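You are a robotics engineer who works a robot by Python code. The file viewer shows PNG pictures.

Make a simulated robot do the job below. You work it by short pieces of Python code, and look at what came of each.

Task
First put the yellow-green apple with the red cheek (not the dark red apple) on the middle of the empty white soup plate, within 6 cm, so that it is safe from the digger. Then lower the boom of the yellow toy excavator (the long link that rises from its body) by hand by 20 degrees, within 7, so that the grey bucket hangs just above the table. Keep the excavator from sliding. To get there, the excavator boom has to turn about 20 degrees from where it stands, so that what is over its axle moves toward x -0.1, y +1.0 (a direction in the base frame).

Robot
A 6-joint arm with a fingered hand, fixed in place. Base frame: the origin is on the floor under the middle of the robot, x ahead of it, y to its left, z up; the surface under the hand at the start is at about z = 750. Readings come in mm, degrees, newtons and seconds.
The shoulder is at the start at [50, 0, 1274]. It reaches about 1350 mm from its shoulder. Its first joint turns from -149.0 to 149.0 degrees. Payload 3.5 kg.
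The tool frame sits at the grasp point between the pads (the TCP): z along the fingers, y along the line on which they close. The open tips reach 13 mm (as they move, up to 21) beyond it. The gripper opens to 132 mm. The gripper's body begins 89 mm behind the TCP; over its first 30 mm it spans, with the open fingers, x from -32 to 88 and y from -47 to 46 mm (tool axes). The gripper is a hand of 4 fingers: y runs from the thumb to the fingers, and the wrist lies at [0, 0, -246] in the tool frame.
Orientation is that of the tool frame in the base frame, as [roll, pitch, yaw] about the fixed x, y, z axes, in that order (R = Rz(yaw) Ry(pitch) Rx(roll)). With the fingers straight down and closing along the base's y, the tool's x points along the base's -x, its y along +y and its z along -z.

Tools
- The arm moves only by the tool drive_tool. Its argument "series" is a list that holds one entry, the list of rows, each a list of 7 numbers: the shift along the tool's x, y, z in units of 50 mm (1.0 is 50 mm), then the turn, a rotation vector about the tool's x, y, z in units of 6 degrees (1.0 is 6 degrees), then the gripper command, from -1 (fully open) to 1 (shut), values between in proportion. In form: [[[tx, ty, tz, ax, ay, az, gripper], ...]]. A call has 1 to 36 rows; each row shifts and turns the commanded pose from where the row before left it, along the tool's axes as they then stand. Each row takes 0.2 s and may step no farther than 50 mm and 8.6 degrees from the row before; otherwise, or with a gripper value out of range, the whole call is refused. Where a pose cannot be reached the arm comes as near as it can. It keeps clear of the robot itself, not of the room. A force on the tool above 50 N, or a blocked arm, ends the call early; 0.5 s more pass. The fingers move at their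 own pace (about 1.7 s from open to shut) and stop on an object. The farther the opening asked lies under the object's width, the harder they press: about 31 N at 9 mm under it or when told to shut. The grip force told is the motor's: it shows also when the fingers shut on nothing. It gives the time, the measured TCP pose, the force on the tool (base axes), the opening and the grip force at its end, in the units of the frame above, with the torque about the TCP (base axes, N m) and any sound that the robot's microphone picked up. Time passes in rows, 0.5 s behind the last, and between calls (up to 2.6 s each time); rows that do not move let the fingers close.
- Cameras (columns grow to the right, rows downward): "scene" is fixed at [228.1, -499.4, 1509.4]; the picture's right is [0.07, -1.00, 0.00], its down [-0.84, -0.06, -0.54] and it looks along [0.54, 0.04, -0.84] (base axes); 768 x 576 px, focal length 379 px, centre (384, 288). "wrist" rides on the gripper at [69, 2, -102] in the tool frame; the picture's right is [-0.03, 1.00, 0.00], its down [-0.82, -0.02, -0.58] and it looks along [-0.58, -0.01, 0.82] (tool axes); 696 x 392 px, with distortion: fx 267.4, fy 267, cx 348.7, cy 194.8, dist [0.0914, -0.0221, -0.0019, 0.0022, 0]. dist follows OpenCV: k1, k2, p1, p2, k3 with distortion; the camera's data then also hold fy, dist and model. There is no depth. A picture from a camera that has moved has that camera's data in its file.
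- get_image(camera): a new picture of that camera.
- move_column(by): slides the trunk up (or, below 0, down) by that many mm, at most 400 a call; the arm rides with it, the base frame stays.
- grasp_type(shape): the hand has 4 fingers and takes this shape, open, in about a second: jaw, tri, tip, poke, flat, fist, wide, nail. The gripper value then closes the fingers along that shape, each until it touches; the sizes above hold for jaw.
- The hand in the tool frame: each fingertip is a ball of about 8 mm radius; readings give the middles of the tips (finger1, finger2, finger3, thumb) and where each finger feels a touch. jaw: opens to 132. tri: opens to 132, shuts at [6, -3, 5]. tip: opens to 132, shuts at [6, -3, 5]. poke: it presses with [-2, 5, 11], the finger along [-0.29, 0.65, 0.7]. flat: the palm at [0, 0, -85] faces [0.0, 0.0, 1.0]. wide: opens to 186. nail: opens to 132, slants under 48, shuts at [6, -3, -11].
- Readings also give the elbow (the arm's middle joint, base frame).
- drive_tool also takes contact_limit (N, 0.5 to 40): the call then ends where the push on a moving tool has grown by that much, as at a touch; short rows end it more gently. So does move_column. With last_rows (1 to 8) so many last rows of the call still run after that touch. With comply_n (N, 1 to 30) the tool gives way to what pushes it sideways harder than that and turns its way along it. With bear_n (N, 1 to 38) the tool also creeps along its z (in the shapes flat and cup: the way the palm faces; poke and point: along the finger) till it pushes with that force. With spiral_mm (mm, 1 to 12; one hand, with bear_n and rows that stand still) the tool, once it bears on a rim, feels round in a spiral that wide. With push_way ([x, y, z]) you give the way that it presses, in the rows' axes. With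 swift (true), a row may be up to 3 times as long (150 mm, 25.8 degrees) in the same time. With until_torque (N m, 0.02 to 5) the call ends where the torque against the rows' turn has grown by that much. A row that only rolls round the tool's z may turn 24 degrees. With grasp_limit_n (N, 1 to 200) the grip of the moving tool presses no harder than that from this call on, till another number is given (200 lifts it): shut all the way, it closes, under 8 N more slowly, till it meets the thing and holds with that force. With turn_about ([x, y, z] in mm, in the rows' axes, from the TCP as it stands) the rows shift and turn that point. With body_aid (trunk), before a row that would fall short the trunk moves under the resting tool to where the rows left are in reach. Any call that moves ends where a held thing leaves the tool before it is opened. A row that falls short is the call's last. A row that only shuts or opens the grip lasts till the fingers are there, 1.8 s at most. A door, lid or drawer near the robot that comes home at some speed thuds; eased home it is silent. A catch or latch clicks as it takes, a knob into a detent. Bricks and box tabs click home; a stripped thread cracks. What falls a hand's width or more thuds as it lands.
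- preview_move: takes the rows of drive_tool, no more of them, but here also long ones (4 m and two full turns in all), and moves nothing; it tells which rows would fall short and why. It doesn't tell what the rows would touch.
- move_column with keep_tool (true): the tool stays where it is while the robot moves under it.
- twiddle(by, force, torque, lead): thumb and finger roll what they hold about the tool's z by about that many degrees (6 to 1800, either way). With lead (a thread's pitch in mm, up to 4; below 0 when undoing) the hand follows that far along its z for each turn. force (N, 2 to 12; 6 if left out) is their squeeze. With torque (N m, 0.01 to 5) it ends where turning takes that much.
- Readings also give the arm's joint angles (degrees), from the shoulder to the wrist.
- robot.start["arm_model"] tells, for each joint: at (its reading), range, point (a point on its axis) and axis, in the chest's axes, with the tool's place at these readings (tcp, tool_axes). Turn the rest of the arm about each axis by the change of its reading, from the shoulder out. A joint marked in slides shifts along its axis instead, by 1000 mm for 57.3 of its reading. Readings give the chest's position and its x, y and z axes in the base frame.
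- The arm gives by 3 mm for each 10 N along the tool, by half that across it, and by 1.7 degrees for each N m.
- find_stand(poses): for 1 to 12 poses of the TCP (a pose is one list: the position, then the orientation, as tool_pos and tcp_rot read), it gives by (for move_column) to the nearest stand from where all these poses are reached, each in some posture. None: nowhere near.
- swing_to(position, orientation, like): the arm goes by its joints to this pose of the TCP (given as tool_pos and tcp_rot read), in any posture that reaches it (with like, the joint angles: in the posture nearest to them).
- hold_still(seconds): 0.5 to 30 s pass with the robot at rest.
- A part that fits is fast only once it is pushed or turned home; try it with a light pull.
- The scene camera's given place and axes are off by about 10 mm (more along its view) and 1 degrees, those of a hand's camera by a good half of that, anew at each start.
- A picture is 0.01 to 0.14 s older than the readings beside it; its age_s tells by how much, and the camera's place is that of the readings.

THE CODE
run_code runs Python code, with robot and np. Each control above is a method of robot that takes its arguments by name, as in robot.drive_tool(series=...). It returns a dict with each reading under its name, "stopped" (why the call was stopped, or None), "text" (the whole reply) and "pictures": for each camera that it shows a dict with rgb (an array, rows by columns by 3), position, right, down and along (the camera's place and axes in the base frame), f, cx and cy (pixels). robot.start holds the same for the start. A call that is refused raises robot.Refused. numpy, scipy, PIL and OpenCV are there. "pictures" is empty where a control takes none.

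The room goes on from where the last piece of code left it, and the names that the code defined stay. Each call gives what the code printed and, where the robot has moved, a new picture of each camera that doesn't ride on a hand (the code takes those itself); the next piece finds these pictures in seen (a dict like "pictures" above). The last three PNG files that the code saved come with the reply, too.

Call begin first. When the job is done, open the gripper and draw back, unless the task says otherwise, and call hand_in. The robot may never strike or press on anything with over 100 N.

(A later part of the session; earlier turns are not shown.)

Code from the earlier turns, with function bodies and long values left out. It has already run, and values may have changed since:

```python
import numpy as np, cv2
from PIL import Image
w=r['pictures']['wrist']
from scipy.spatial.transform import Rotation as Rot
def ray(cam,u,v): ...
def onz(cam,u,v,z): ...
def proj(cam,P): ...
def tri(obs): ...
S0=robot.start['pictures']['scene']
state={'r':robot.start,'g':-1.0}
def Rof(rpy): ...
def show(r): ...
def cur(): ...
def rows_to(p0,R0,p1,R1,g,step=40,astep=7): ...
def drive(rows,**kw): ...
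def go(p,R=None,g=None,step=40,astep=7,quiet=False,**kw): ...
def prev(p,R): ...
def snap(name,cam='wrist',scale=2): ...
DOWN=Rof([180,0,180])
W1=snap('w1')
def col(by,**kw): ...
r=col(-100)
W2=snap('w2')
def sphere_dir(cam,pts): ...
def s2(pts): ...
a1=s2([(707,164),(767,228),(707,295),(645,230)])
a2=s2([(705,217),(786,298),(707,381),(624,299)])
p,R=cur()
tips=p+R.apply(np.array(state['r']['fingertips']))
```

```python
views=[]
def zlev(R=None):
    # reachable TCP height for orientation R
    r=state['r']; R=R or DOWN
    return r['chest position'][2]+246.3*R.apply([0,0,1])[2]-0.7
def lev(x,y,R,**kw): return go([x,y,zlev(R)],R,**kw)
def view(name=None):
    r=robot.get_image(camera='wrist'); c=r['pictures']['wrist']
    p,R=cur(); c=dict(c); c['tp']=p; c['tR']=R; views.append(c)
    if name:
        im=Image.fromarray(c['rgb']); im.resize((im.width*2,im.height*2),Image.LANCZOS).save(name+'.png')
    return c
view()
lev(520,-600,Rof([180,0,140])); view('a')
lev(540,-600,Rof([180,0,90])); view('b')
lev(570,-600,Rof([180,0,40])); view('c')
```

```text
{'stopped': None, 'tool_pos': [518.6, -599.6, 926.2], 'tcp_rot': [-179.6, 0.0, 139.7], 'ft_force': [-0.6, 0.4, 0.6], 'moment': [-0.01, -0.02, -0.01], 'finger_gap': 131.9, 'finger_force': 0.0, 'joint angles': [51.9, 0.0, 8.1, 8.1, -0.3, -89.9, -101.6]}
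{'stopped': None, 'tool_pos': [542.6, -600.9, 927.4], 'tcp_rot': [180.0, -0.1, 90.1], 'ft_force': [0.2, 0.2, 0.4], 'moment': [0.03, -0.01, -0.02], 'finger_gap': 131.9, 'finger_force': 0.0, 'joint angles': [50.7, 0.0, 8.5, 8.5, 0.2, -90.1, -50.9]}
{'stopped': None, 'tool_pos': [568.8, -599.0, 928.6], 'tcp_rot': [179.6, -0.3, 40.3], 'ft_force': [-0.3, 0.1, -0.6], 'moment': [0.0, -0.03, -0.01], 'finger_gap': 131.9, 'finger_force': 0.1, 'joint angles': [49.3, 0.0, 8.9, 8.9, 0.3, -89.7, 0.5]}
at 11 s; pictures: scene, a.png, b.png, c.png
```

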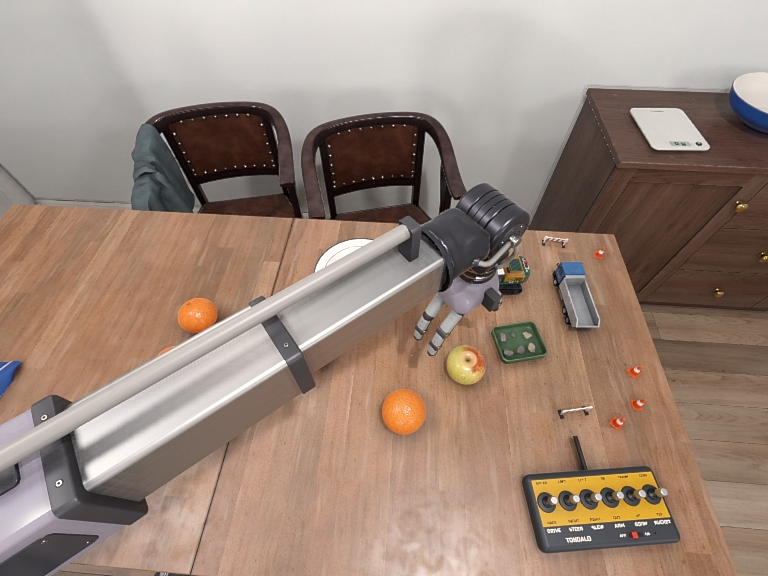

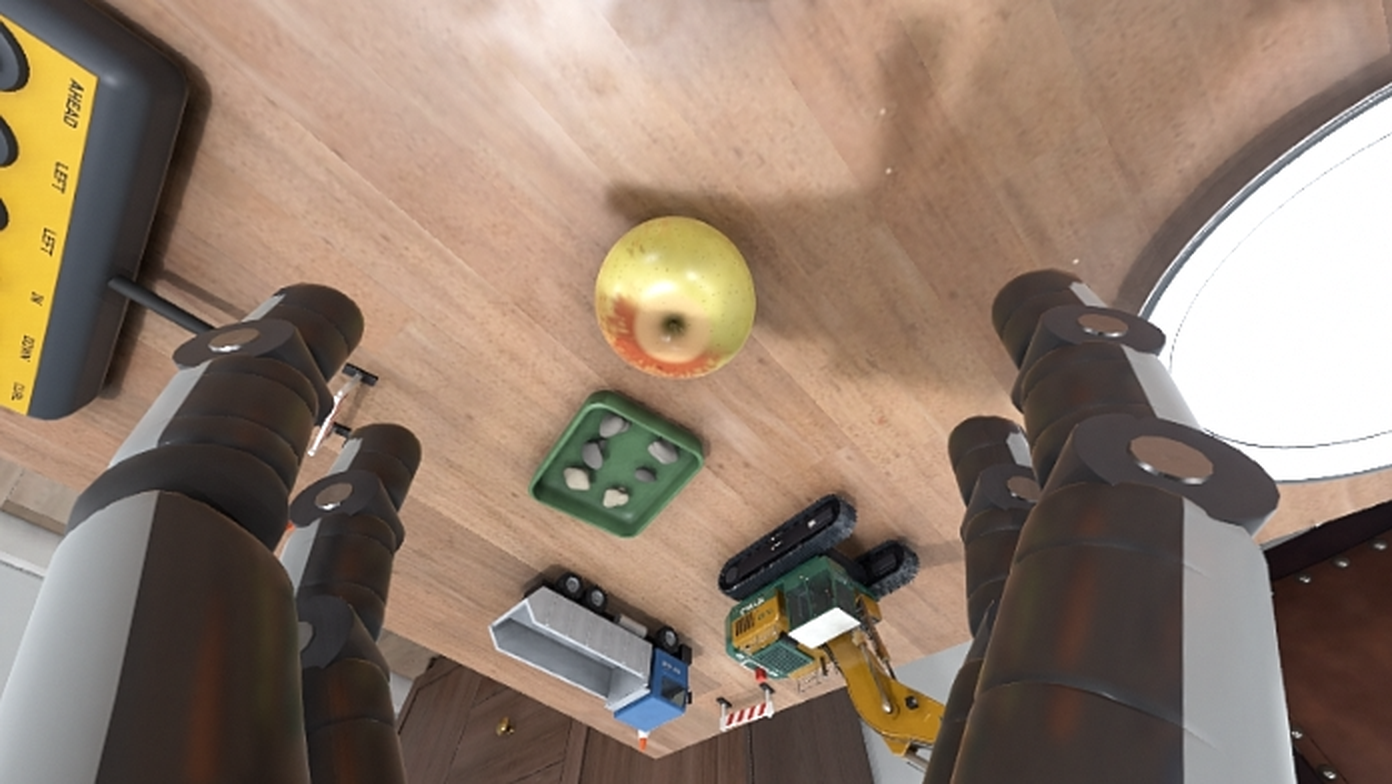

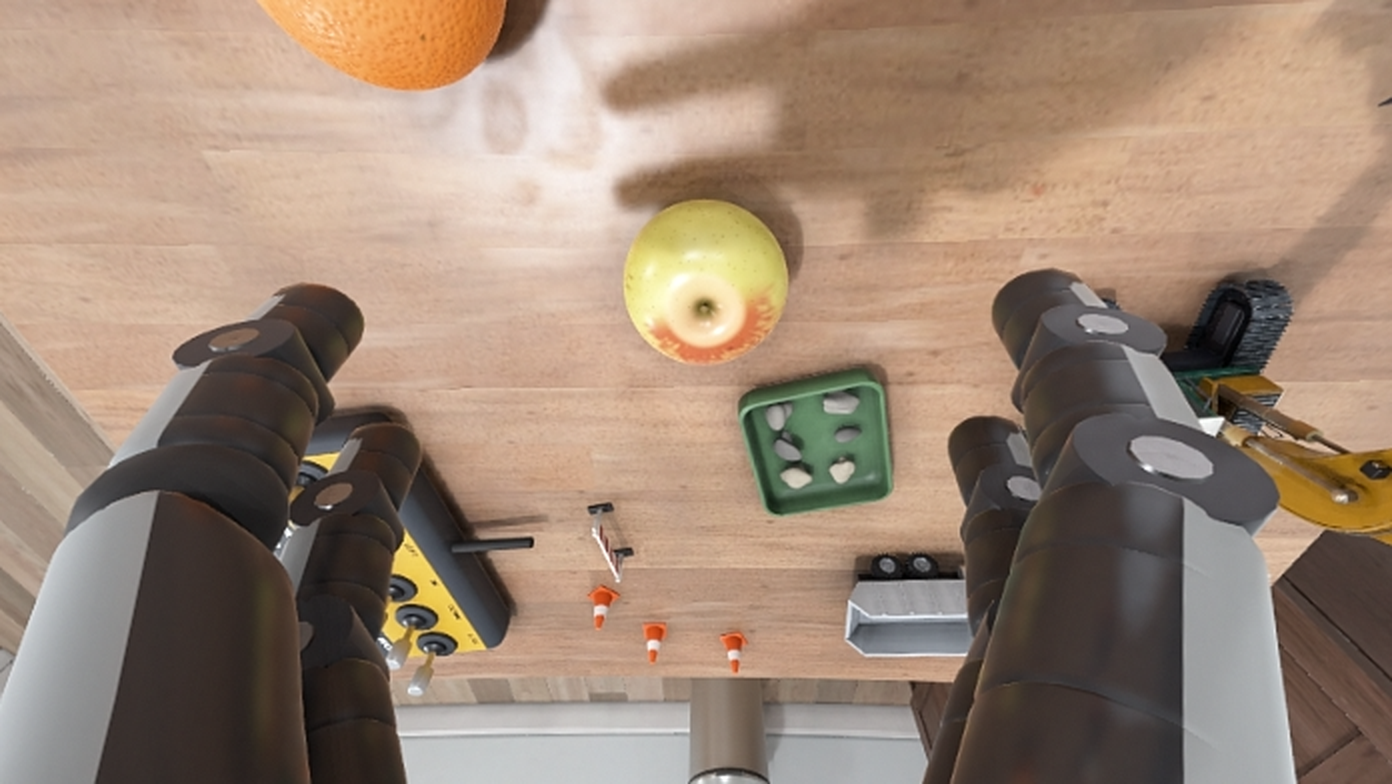

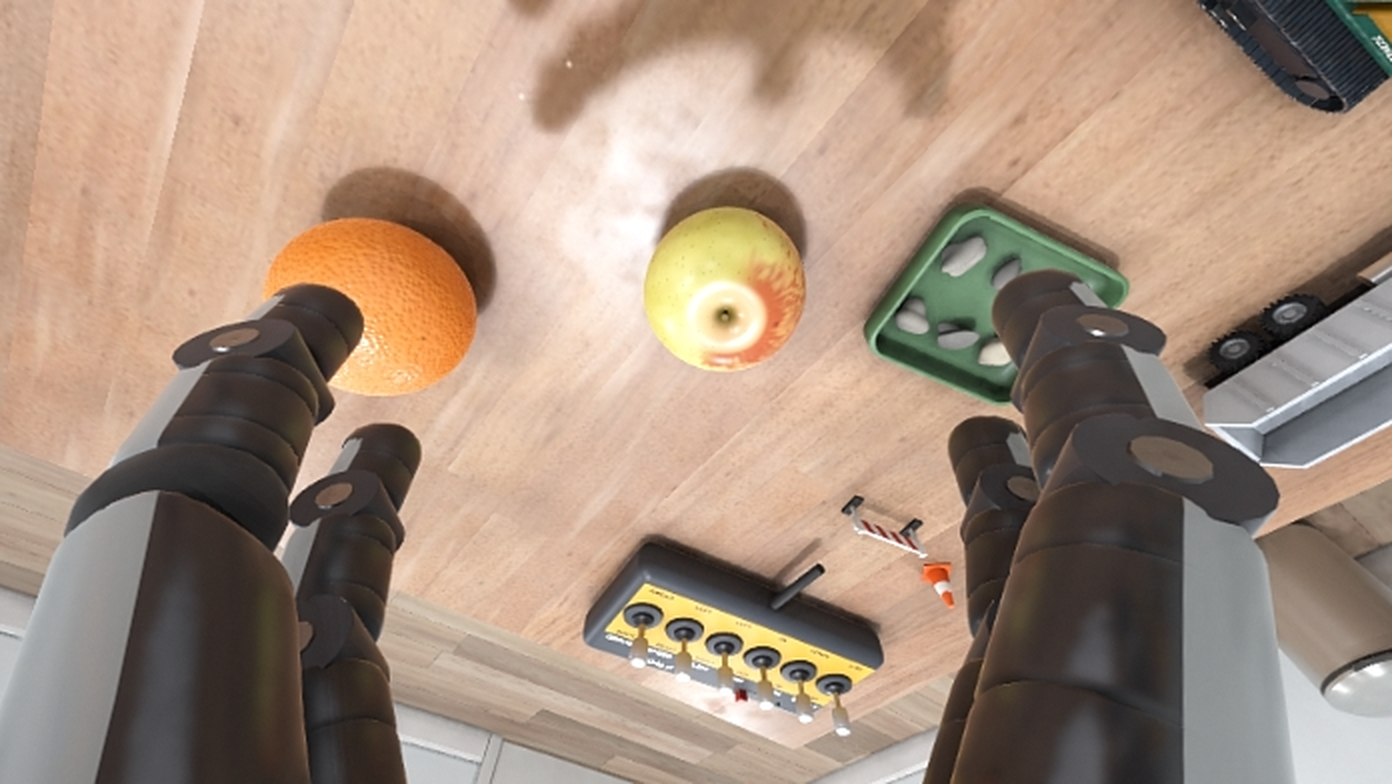

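```python
from scipy.optimize import least_squares
def corr(cam,x):
    c=dict(cam); M=np.stack([cam['right'],cam['down'],cam['along']],1)
    U,_,Vt=np.linalg.svd(M); M=U@Vt
    c['position']=np.array(cam['position'])+M@x[:3]
    M2=M@Rot.from_rotvec(np.radians(x[3:6])).as_matrix()
    c['right'],c['down'],c['along']=M2.T
    return c
cams=dict(W1=W1,W2=W2,a=views[1],b=views[2],c=views[3])
feat=dict(
stem=dict(W1=(706,245),W2=(706,325),a=(673,324),b=(704,308),c=(725,316)),
s1=dict(W1=(860,250),W2=(903,317),a=(888,171),c=(569,63)),
s2=dict(W1=(882,217),W2=(931,276),a=(883,111),c=(522,97)),
s3=dict(W1=(899,369),W2=(945,453),a=(1076,261)),
p1=dict(W1=(562,337),W2=(528,418),a=(646,473),b=(847,434),c=(1007,272)),
p2=dict(W1=(507,304),W2=(455,381),a=(577,478),b=(796,476)),
p3=dict(W1=(523,341),W2=(479,420),a=(616,497),b=(842,470)),
f1=dict(W1=(386,86),W2=(276,113),a=(360,375),b=(600,509),c=(853,505)),
f2=dict(W1=(309,105),W2=(173,138),b=(623,553),c=(912,527)))
names=list(feat)
P0=[tri([(cams[k],*s2([uv])[0]) for k,uv in feat[n].items()])[0] for n in names]
def res(z):
    cs={k:corr(c,z[:6]) for k,c in cams.items()}
    out=[]
    for i,n in enumerate(names):
        for k,uv in feat[n].items():
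            out+=list((proj(cs[k],z[6+3*i:9+3*i])[0]-s2([uv])[0])/0.7)
    out+=list(z[:3]/5)+list(z[3:6]/0.6)
    return np.array(out)
sol=least_squares(res,np.r_[np.zeros(6),np.ravel(P0)],loss='soft_l1')
XW=sol.x[:6]; print(np.round(XW,2).tolist(),np.sqrt(np.mean(res(sol.x)**2)), np.sqrt(np.mean(res(np.r_[np.zeros(6),np.ravel(P0)])**2)))
for i,n in enumerate(names): print(n,P0[i],sol.x[6+3*i:9+3*i])
p,R=views[0]['tp'],views[0]['tR']
print(proj(corr(views[0],XW),p+R.apply(np.array(state['r']['fingertips'])))*2)
outl=dict(W1=a1,W2=a2,a=s2([(676,216),(757,297),(676,378),(595,297)]),b=s2([(705,199),(788,281),(706,364),(624,281)]),c=s2([(725,207),(806,290),(725,372),(644,290)]))
A=np.zeros((3,3));b=np.zeros(3);L=[]
for k,a in outl.items():
    c=corr(cams[k],XW); d,ang=sphere_dir(c,a); M=np.eye(3)-np.outer(d,d);A+=M;b+=M@c['position'];L.append((c['position'],ang))
AP=np.linalg.solve(A,b); print(AP,[2*np.linalg.norm(AP-o)*np.sin(a) for o,a in L])
```

```text
[3.74, 1.52, -0.59, 0.65, -0.19, -0.48] 0.8464429224109011 1.7886320037351402
stem [ 544.8 -638.   819.3] [ 546.  -637.1  815.9]
s1 [ 573. -532.  766.] [ 573.5 -528.8  759.3]
s2 [ 550.2 -522.2  766.6] [ 549.7 -519.1  760.4]
s3 [ 673.4 -487.1  765. ] [ 671.5 -483.8  762.3]
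p1 [ 632.2 -748.8  771.3] [ 635.9 -749.9  765.1]
p2 [ 601.8 -781.7  776.1] [ 604.7 -782.8  769.8]
p3 [ 631.4 -776.7  775.6] [ 634.2 -777.   769.6]
f1 [ 469.6 -818.5  768.1] [ 470.5 -823.9  760. ]
f2 [ 480.4 -866.6  768.1] [ 481.5 -874.2  758.5]
[[1022.   294.7]
 [ 977.2  425.4]
 [ 396.7  434.8]
 [ 334.5  301.7]]
[ 546.7 -637.3  790.5] [np.float64(77.53702281219749), np.float64(77.74889462709402), np.float64(77.23484821351356), np.float64(76.85451566336891), np.float64(77.00796580183818)]
at 11 s; pictures: none, as the robot has not moved
```

```python
tipsT=np.array(state['r']['fingertips'])
tipobs=np.array(s2([(1034,307),(983,448),(387,455),(322,321)]))
tipsW=views[0]['tp']+views[0]['tR'].apply(tipsT)
def res2(z):
    return np.r_[res(z),((proj(corr(views[0],z[:6]),tipsW)-tipobs)/1.5).ravel()]
sol=least_squares(res2,sol.x,loss='soft_l1')
XW=sol.x[:6]; print(np.round(XW,2).tolist(),np.sqrt(np.mean(res(sol.x)**2)),res2(sol.x)[-8:])
for i,n in enumerate(names): print(n,sol.x[6+3*i:9+3*i])
A=np.zeros((3,3));b=np.zeros(3);L=[]
for k,a in outl.items():
    c=corr(cams[k],XW); d,ang=sphere_dir(c,a); M=np.eye(3)-np.outer(d,d);A+=M;b+=M@c['position'];L.append((c['position'],ang))
AP=np.linalg.solve(A,b); print(AP)
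RA=Rof([180,0,150])
lev(AP[0],AP[1],RA)
c=view('a')
```

```text
[4.33, -2.86, 3.37, 0.56, -0.36, -0.3] 0.8653868359850386 [-0.3  1.2  1.  -1.7  0.2 -0.3 -0.4 -0.3]
stem [ 546.1 -637.1  808.4]
s1 [ 574.2 -528.2  751.5]
s2 [ 550.3 -518.3  752.5]
s3 [ 672.6 -483.5  755.2]
p1 [ 636.2 -751.1  757.6]
p2 [ 604.5 -784.   762.6]
p3 [ 634.2 -778.4  762.4]
f1 [ 469.2 -824.4  753.1]
f2 [ 480.  -875.1  751.7]
[ 546.7 -637.3  782.9]
{'stopped': None, 'tool_pos': [545.3, -637.8, 927.0], 'tcp_rot': [179.7, -0.4, 149.8], 'ft_force': [-0.1, 0.4, 0.2], 'moment': [-0.03, -0.02, 0.03], 'finger_gap': 131.9, 'finger_force': 0.1, 'joint angles': [52.2, 0.0, 9.4, 9.4, 0.0, -90.4, -112.1]}
at 15 s; pictures: scene, a.png
```

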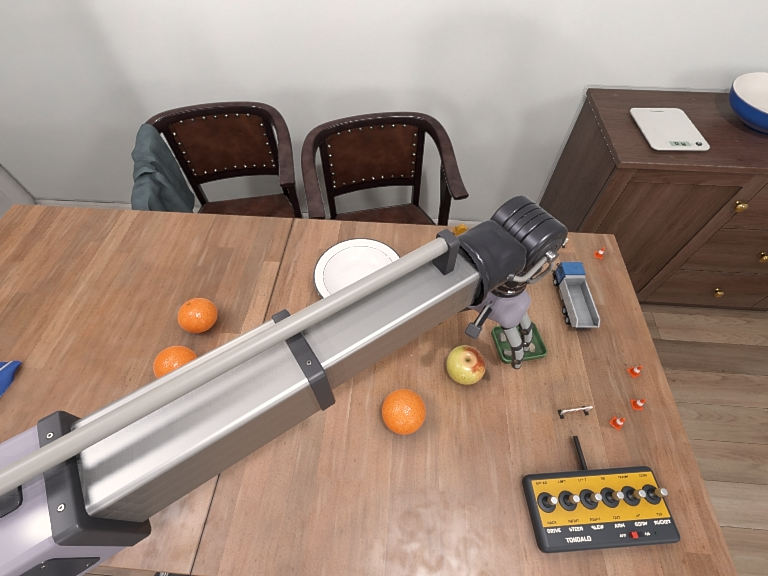

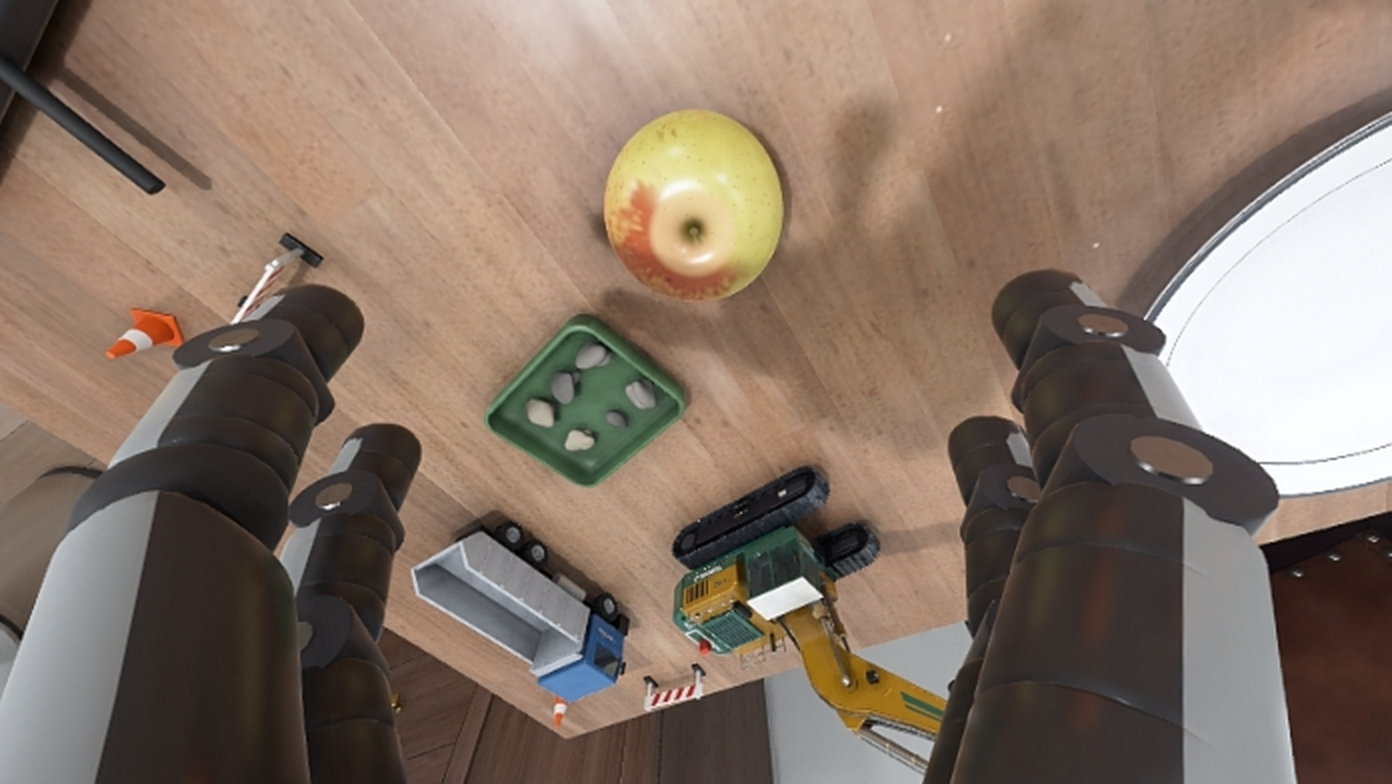

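```python
r=col(-80)
r=col(790-r['tool_pos'][2],contact_limit=5)
c=view('a')
print(proj(corr(c,XW),AP)*2)
```

```text
{'stopped': None, 'tool_pos': [546.3, -638.3, 849.1], 'tcp_rot': [179.7, -0.4, 149.7], 'ft_force': [0.8, -0.6, 0.0], 'moment': [0.04, -0.01, -0.02], 'finger_gap': 131.9, 'finger_force': 0.0, 'joint angles': [52.2, 0.0, 9.4, 9.4, 0.0, -90.4, -112.0]}
{'stopped': None, 'tool_pos': [545.8, -636.3, 788.7], 'tcp_rot': [179.7, -0.4, 149.7], 'ft_force': [0.5, -1.1, 0.4], 'moment': [-0.01, 0.0, -0.02], 'finger_gap': 131.9, 'finger_force': 0.1, 'joint angles': [52.2, 0.0, 9.4, 9.4, 0.0, -90.4, -112.0]}
[[687.9 389.3]]
at 21 s; pictures: scene, a.png
```

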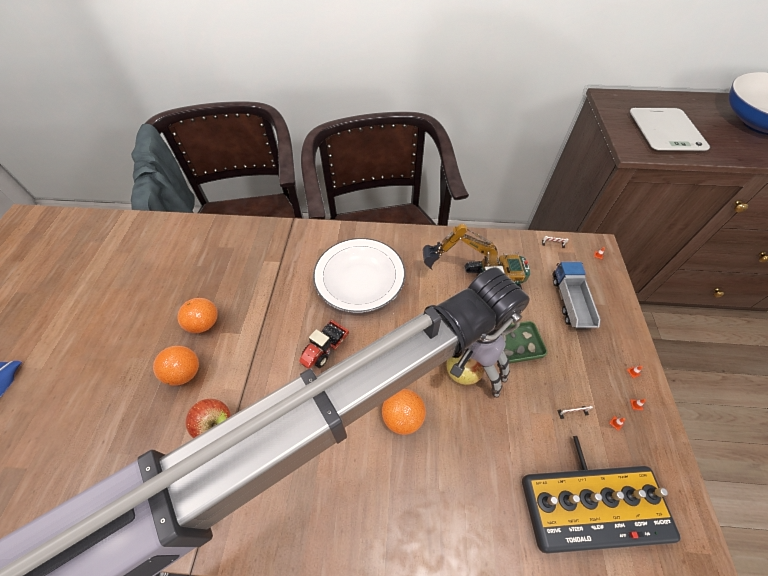

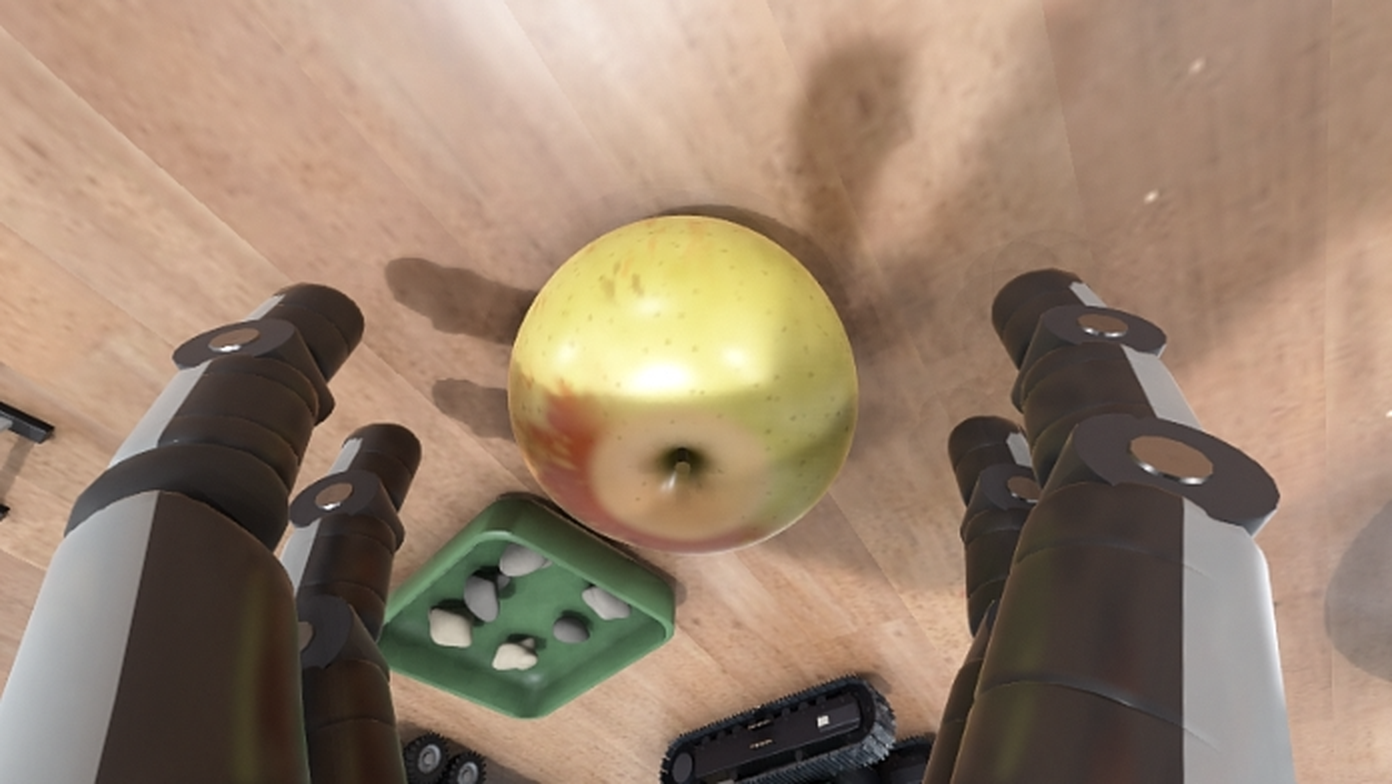

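```python
r=drive([[0,0,0,0,0,0,1.0]]+[[0,0,0,0,0,0,1.0]]*4,grasp_limit_n=12)
print(r['text'])
c=view('a')
```

```text
clock: 25.2
tool_pos: [545.8, -636.4, 788.7]
tcp_rot: [179.7, -0.4, 149.7]
ft_force: [0.0, -0.5, 0.4]
mean force: [0.03, 0.1, 0.13]
moment: [0.03, 0.04, -0.01]
finger_gap: 60.5
finger_force: 12.3
shape: jaw
fingertips: [[17.6, 38.7, 5.5], [-17.8, 41.4, 5.3], [-18.0, -38.3, 5.2], [18.9, -37.0, 5.8]]
touch: [[15.6, 34.8, 6.0], [-17.0, 35.9, 5.0], [-16.4, -33.6, 6.1], [17.8, -32.2, 6.0]]
joint angles: [52.2, 0.0, 9.4, 9.4, 0.0, -90.4, -112.0]
elbow: [485.0, -561.4, 1036.2]
joints allow a turn about the tool's z of: [280.0, -60.0]
trunk travel left (down, up): [-700.0, 270.0]
chest position: [0.8, 0.3, 1035.3]
chest axes: [[1.0, 0.0, -0.0001], [0.0, 1.0, 0.0001], [0.0001, -0.0001, 1.0]]
at 25 s; pictures: scene, a.png
```

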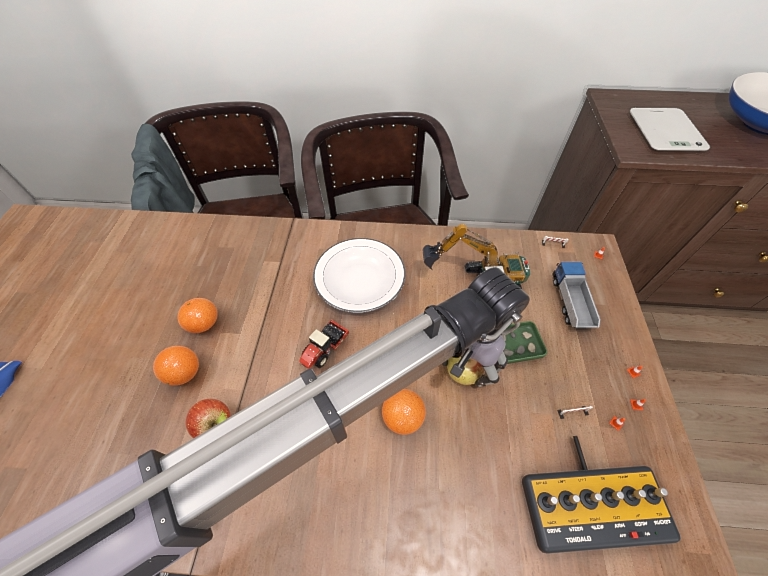

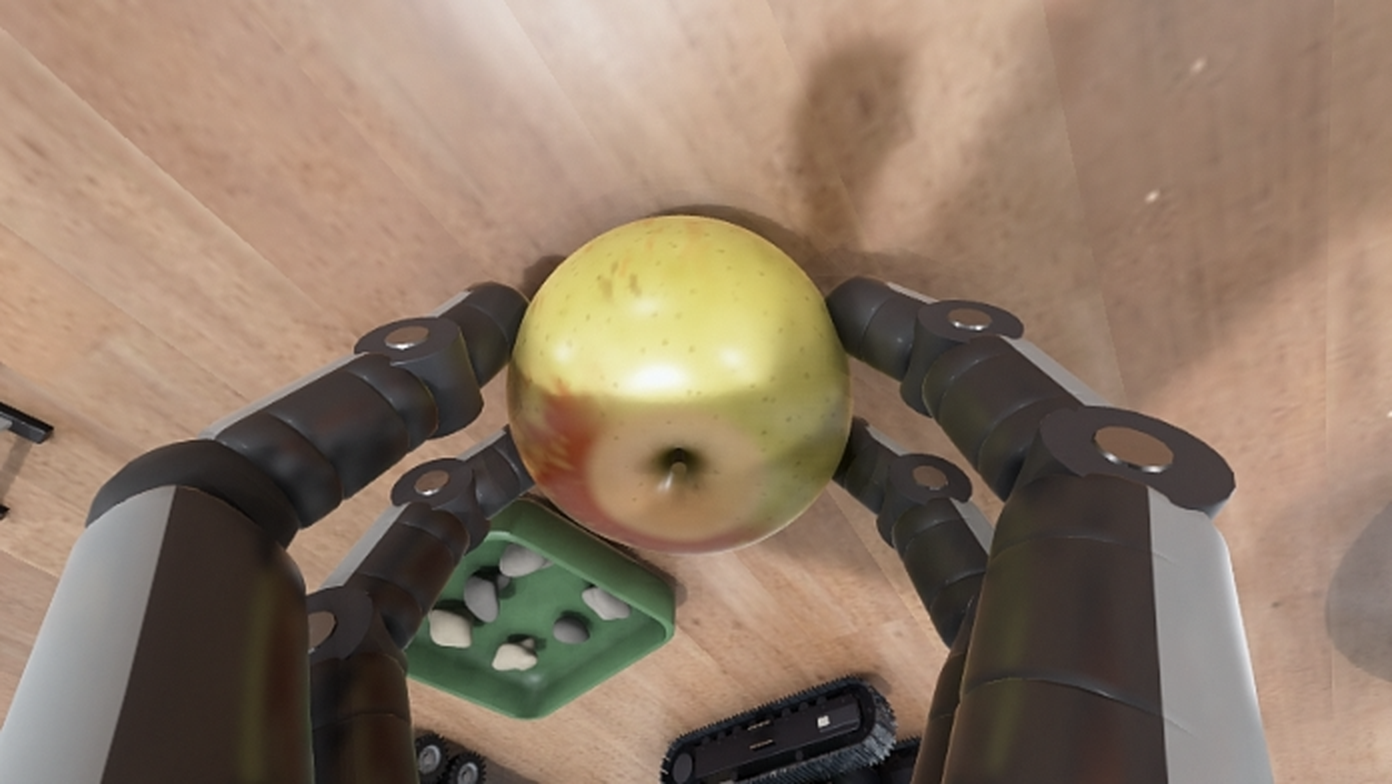

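```python
r=col(20)
r=robot.hold_still(seconds=1); state['r']=r; print(r['text'])
if r['finger_gap']>50 and not r['stopped']:
    r=col(180)
c=view('a')
# plate centre from earlier views
def circ_fit(obs,z0=785):
    def rs(q):
        o=[]
        for cam,pts in obs:
            for u,v in pts:
                P=onz(cam,u,v,q[2]); o.append(np.hypot(P[0]-q[0],P[1]-q[1])-q[3])
        return o
    s=least_squares(rs,[750,-400,z0,110]); return s.x,np.std(s.fun)
w0=corr(w,XW); W1c=corr(W1,XW); W2c=corr(W2,XW)
print(circ_fit([(w0,[(50,37),(0,80),(204,163),(150,74),(40,158),(178,201)]),(W1c,s2([(863,480),(1010,370),(950,560),(900,417)])),(W2c,s2([(900,595),(960,660),(1279,545),(955,517)]))]))
```

```text
{'stopped': None, 'tool_pos': [546.0, -638.0, 808.8], 'tcp_rot': [179.7, -0.4, 149.7], 'ft_force': [0.8, 0.5, -2.1], 'moment': [0.0, -0.01, -0.02], 'finger_gap': 60.5, 'finger_force': 11.8, 'joint angles': [52.2, 0.0, 9.4, 9.4, 0.0, -90.4, -112.0]}
clock: 27.0
tool_pos: [545.9, -637.8, 809.4]
tcp_rot: [179.7, -0.4, 149.7]
ft_force: [0.0, 0.1, -2.1]
mean force: [0.06, 0.08, -1.96]
moment: [0.02, 0.05, -0.02]
finger_gap: 60.5
finger_force: 12.3
shape: jaw
fingertips: [[17.6, 38.7, 5.5], [-17.8, 41.4, 5.3], [-18.0, -38.3, 5.2], [18.9, -37.0, 5.8]]
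touch: [[15.5, 34.1, 5.0], [-16.9, 35.3, 4.7], [-15.6, -34.0, 5.4], [17.4, -32.2, 5.9]]
joint angles: [52.2, 0.0, 9.4, 9.4, 0.0, -90.4, -112.0]
elbow: [485.1, -561.3, 1055.5]
trunk travel left (down, up): [-720.0, 250.0]
chest position: [0.3, 0.6, 1055.8]
chest axes: [[1.0, 0.0, -0.0001], [0.0, 1.0, 0.0001], [0.0001, -0.0001, 1.0]]
{'stopped': None, 'tool_pos': [547.0, -637.8, 989.4], 'tcp_rot': [179.7, -0.4, 149.7], 'ft_force': [0.2, 0.7, -1.2], 'moment': [-0.04, -0.02, 0.02], 'finger_gap': 60.5, 'finger_force': 11.9, 'joint angles': [52.2, 0.0, 9.4, 9.4, 0.0, -90.4, -112.0]}
(array([ 762.5, -394.1,  785.9,  110.6]), np.float64(1.697001820031333))
at 29 s; pictures: scene, a.png
```

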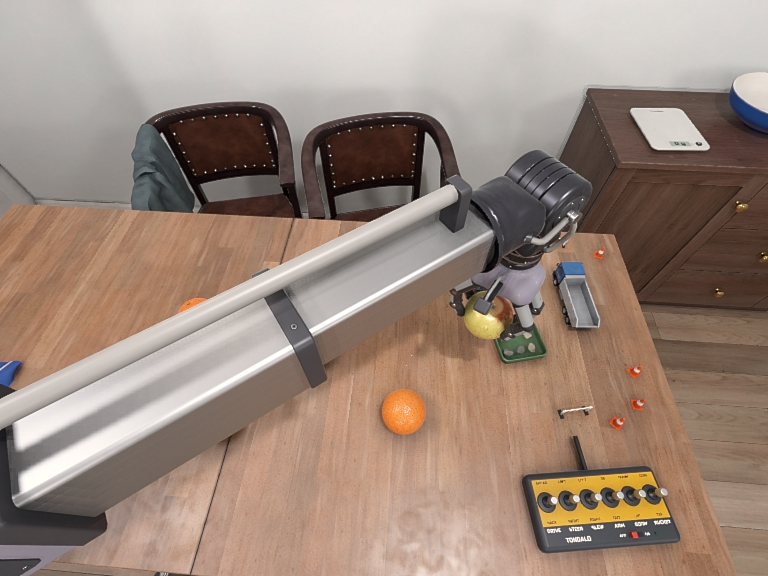

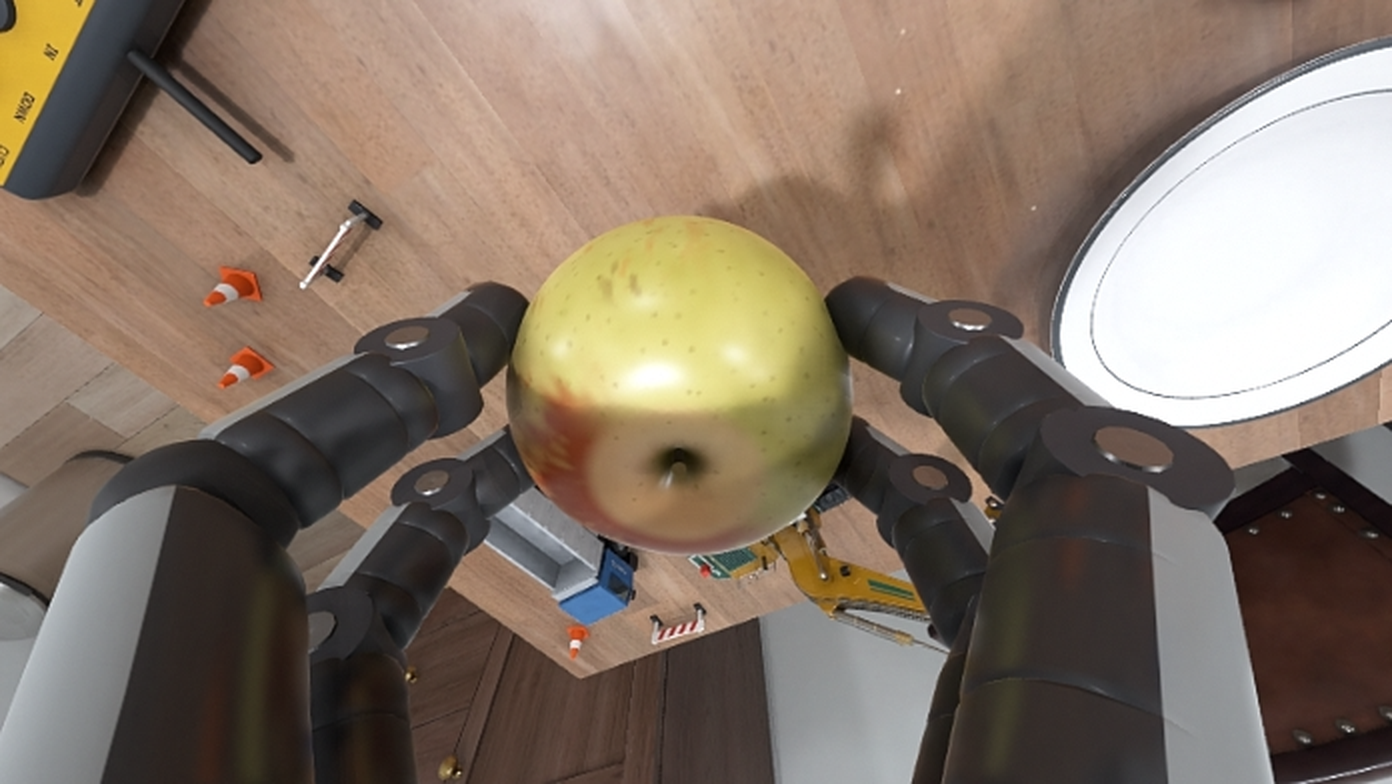

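```python
r=lev(640,-450,RA,step=25)
r=lev(762,-394,RA,step=20)
c=view('a')
cc=corr(c,XW)
im=c['rgb'].copy()
th=np.linspace(0,2*np.pi,90)
for u,v in proj(cc,np.stack([762.5+110.6*np.cos(th),-394.1+110.6*np.sin(th),786+0*th],1)):
    cv2.circle(im,(int(round(u)),int(round(v))),1,(255,0,0),-1)
Image.fromarray(im).resize((1392,784),Image.LANCZOS).save('a.png')
```

```text
{'stopped': None, 'tool_pos': [635.6, -450.1, 988.5], 'tcp_rot': [-179.9, 0.2, 150.3], 'ft_force': [0.0, -0.2, -2.3], 'moment': [-0.01, -0.01, 0.01], 'finger_gap': 60.7, 'finger_force': 12.5, 'joint angles': [37.5, 0.0, 7.4, 7.4, -0.2, -89.8, -97.7]}
{'stopped': None, 'tool_pos': [665.5, -436.3, 990.0], 'tcp_rot': [-179.7, 0.3, 150.2], 'ft_force': [0.5, 0.5, -0.7], 'moment': [-0.01, 0.0, 0.04], 'finger_gap': 60.7, 'finger_force': 12.6, 'joint angles': [35.4, 0.0, 7.8, 7.8, -0.1, -89.8, -95.6]}
at 33 s; pictures: scene, a.png
```

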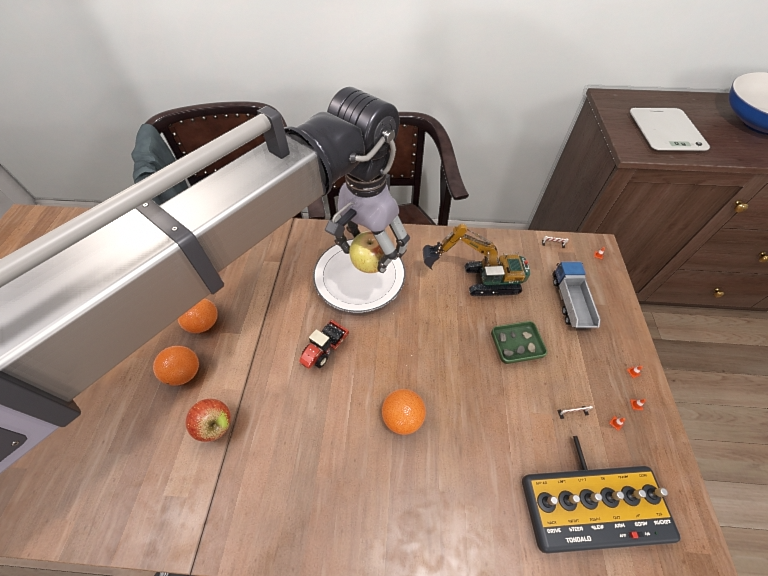

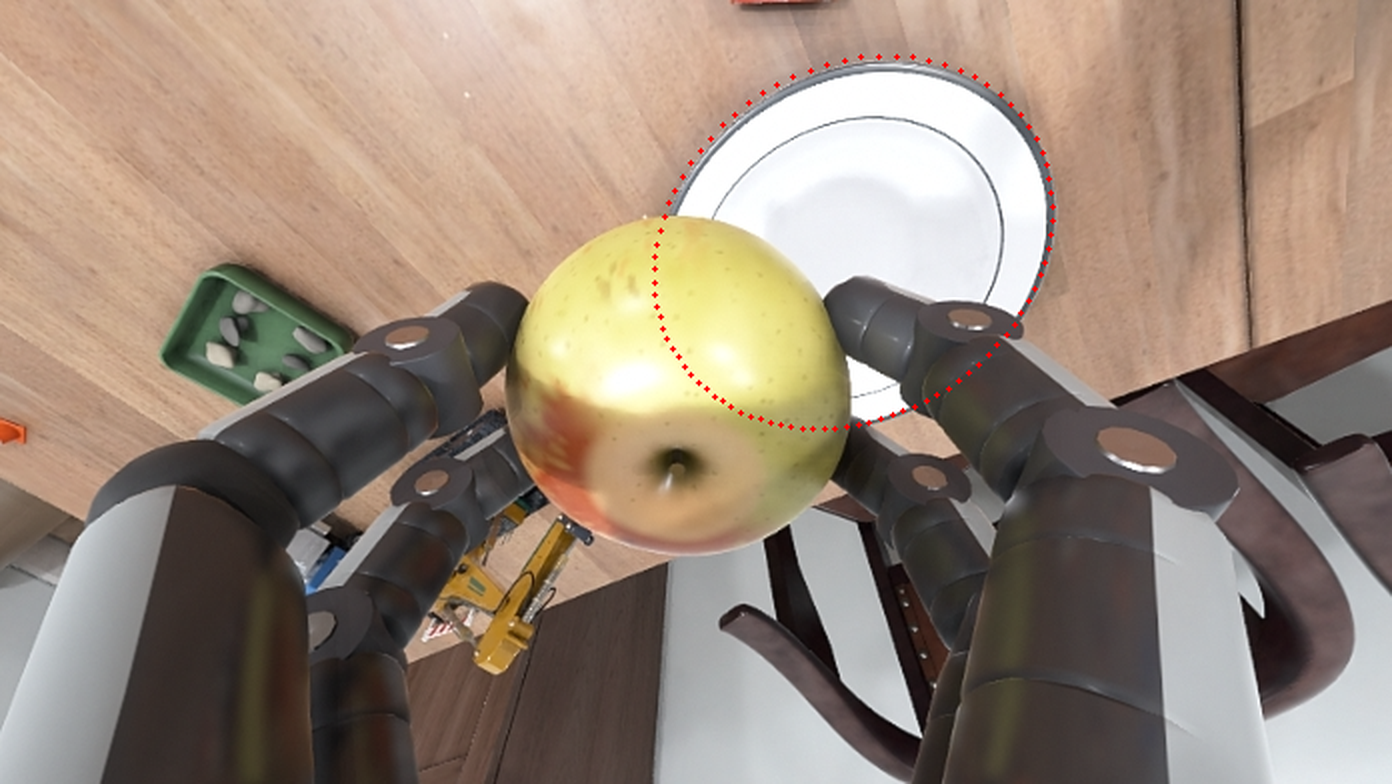

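```python
print(r['text'])
def lev(x,y,R,step=30,astep=6,g=None,quiet=False,**kw):
    p0,R0=cur(); g=state['g'] if g is None else g
    ok=[]
    offs=[0,-1,1,-2,2,-3,3,-4,4]
    for dz in offs:
        rows=rows_to(p0,R0,[x,y,zlev(R)+dz],R,g,step,astep)
        t=robot.preview_move(series=[rows])['text']
        if t.startswith('every'): ok.append(dz)
    if not ok:
        print('NOT reachable',t); return None
    dz=float(np.median(ok))
    rows=rows_to(p0,R0,[x,y,zlev(R)+dz],R,g,step,astep)
    r=drive(rows,**kw)
    if 'out of reach' in r['text']: print('SHORT',r['text'])
    if not quiet: print('ok dz',sorted(ok)); show(r)
    return r
r=lev(762,-394,RA,step=20)
```

```text
clock: 32.8
tool_pos: [665.5, -436.3, 990.0]
tcp_rot: [-179.7, 0.3, 150.2]
ft_force: [0.5, 0.5, -0.7]
moment: [-0.01, 0.0, 0.04]
finger_gap: 60.7
finger_force: 12.6
shape: jaw
fingertips: [[17.6, 38.4, 4.5], [-17.8, 41.4, 5.3], [-18.0, -38.3, 5.2], [18.9, -37.0, 5.8]]
touch: [[15.6, 33.4, 4.7], [-16.6, 35.4, 4.8], [-16.0, -33.9, 6.0], [17.4, -31.9, 6.7]]
joint angles: [35.4, 0.0, 7.8, 7.8, -0.1, -89.8, -95.6]
elbow: [582.9, -381.6, 1237.1]
out of reach, approached as far as the arm can: row 2 (row 2: the arm can't take that pose from this posture; short by 10.0 mm and 0.0 degrees)
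joints allow a turn about the tool's z of: [260.0, -70.0]
trunk travel left (down, up): [-900.0, 70.0]
chest position: [0.1, 0.3, 1234.8]
chest axes: [[1.0, 0.0, -0.0001], [0.0, 1.0, 0.0], [0.0001, 0.0, 1.0]]
ok dz [0, 1, 2, 3, 4]
{'stopped': None, 'tool_pos': [760.2, -398.9, 989.9], 'tcp_rot': [179.8, -0.2, 150.1], 'ft_force': [-0.1, -0.7, -0.7], 'moment': [0.05, 0.0, 0.01], 'finger_gap': 60.4, 'finger_force': 12.3, 'joint angles': [29.3, 0.0, 9.6, 9.6, 0.2, -90.2, -89.5]}
at 35 s; pictures: scene
```

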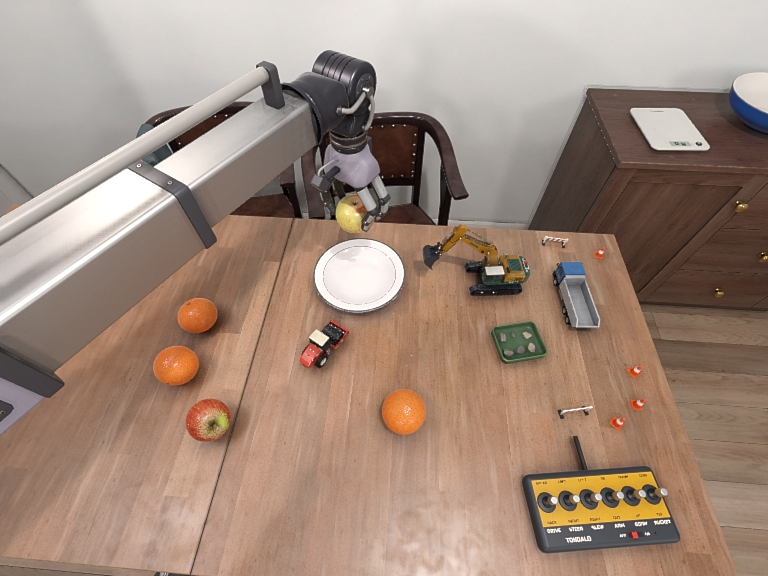

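```python
r=lev(763,-393,RA,step=20)
r=col(830-r['tool_pos'][2])
r=col(806-r['tool_pos'][2],contact_limit=2)
def feel(t=0.6):
    r=robot.hold_still(seconds=t); state['r']=r; return np.array(r['mean force'])
print(feel())
for i in range(10):
    r=robot.move_column(by=-2.0,contact_limit=2); state['r']=r
    f=feel(); print(state['r']['tool_pos'],f,r['stopped'])
    if f[2]>-0.6: break
c=view('a')
```

```text
ok dz [-1, 0, 1, 2, 3]
{'stopped': None, 'tool_pos': [762.9, -389.6, 990.2], 'tcp_rot': [-179.7, 0.0, 149.8], 'ft_force': [-0.1, 0.0, -1.6], 'moment': [-0.02, 0.01, 0.05], 'finger_gap': 60.4, 'finger_force': 11.8, 'joint angles': [28.6, 0.0, 9.5, 9.5, -0.2, -89.9, -88.4]}
{'stopped': None, 'tool_pos': [764.8, -390.0, 828.7], 'tcp_rot': [-179.7, 0.0, 149.8], 'ft_force': [0.0, 0.4, -2.1], 'moment': [0.02, -0.02, -0.03], 'finger_gap': 60.6, 'finger_force': 11.5, 'joint angles': [28.7, 0.0, 9.5, 9.5, -0.2, -89.9, -88.4]}
{'stopped': None, 'tool_pos': [762.4, -390.3, 804.8], 'tcp_rot': [-179.7, 0.0, 149.8], 'ft_force': [0.5, 0.8, -1.3], 'moment': [0.01, 0.0, 0.0], 'finger_gap': 60.6, 'finger_force': 11.9, 'joint angles': [28.7, 0.0, 9.5, 9.5, -0.2, -89.9, -88.4]}
[ 0.1  0.2 -2. ]
[763.4, -389.8, 802.7] [-0.2  0.1 -1.6] None
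[762.8, -389.7, 801.7] [-0.   0.  -1.8] None
[762.8, -390.8, 800.1] [-0.  -0.2 -1.8] None
[762.4, -390.3, 797.4] [-0.1 -0.  -1.6] None
[762.8, -391.2, 795.8] [-0.3  0.1 -1.9] None
[763.0, -390.5, 795.8] [-0.3  0.1 -1.4] the force on the tool changed by as much as was asked; the commanded pose is now the measured one
[762.3, -390.5, 795.3] [-0.1  0.  -1.9] the force on the tool changed by as much as was asked; the commanded pose is now the measured one
[762.1, -390.4, 795.0] [-0.   0.1 -2.1] the force on the tool changed by as much as was asked; the commanded pose is now the measured one
[762.1, -390.4, 795.2] [-0.3 -0.2 -1.9] the force on the tool changed by as much as was asked; the commanded pose is now the measured one
[762.0, -390.4, 794.9] [ 0.   0.5 -1.6] the force on the tool changed by as much as was asked; the commanded pose is now the measured one
at 55 s; pictures: scene, a.png
```

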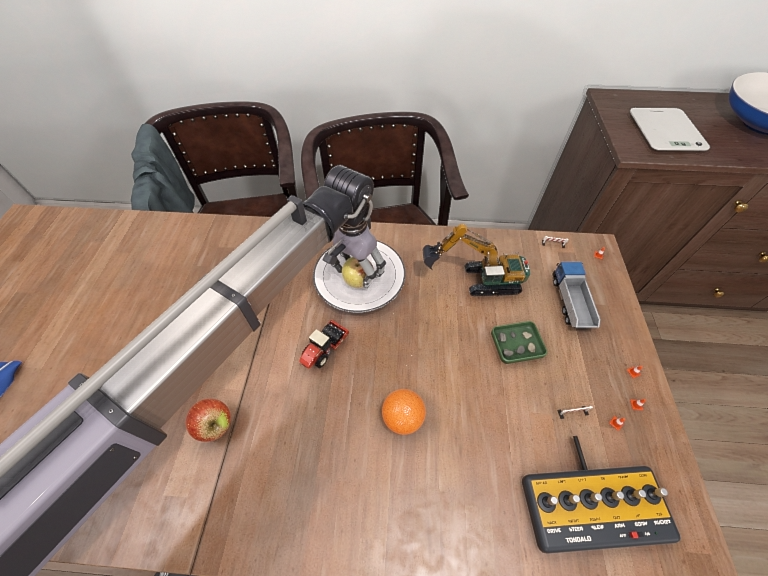

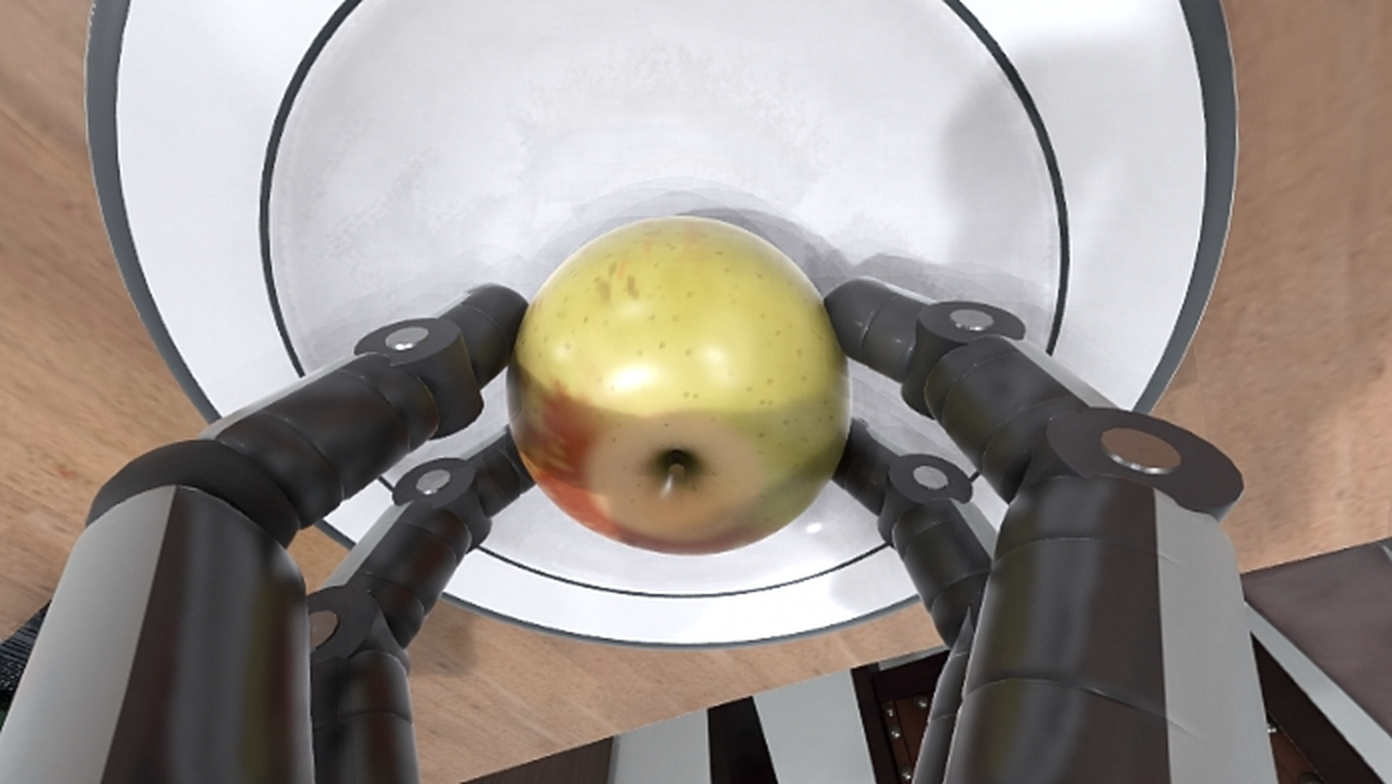

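```python
for i in range(3):
    r=robot.move_column(by=-1.0); state['r']=r
    f=feel(); print(state['r']['tool_pos'],f,r['stopped'])
    if f[2]>-0.6: break
if f[2]>-0.6:
    gs=[0.1,0.05,0.0,-0.05,-0.1,-0.15,-0.2,-0.3,-0.4,-0.5,-0.5,-0.5]
    r=drive([[0,0,0,0,0,0,g] for g in gs]); print(r['text'])
    feel(1.0)
c=view('a')
```

```text
[762.7, -390.1, 794.3] [ 0.3 -0.   3.6] None
clock: 61.2
tool_pos: [764.0, -389.3, 794.2]
tcp_rot: [-179.8, 0.2, 149.8]
ft_force: [0.6, 0.7, -0.2]
mean force: [-0.06, 0.05, 0.79]
moment: [-0.01, -0.02, -0.02]
finger_gap: 97.1
finger_force: 0.0
shape: jaw
fingertips: [[18.7, 57.2, 6.0], [-17.7, 57.2, 4.9], [-18.4, -57.1, 5.3], [18.7, -56.7, 6.0]]
joint angles: [28.6, 0.0, 9.5, 9.5, -0.2, -89.9, -88.4]
elbow: [674.7, -338.9, 1040.5]
joints allow a turn about the tool's z of: [260.0, -80.0]
trunk travel left (down, up): [-705.0, 265.0]
chest position: [-1.0, 0.6, 1039.4]
chest axes: [[1.0, 0.0, 0.0], [0.0, 1.0, 0.0], [0.0, 0.0, 1.0]]
at 62 s; pictures: scene, a.png
```

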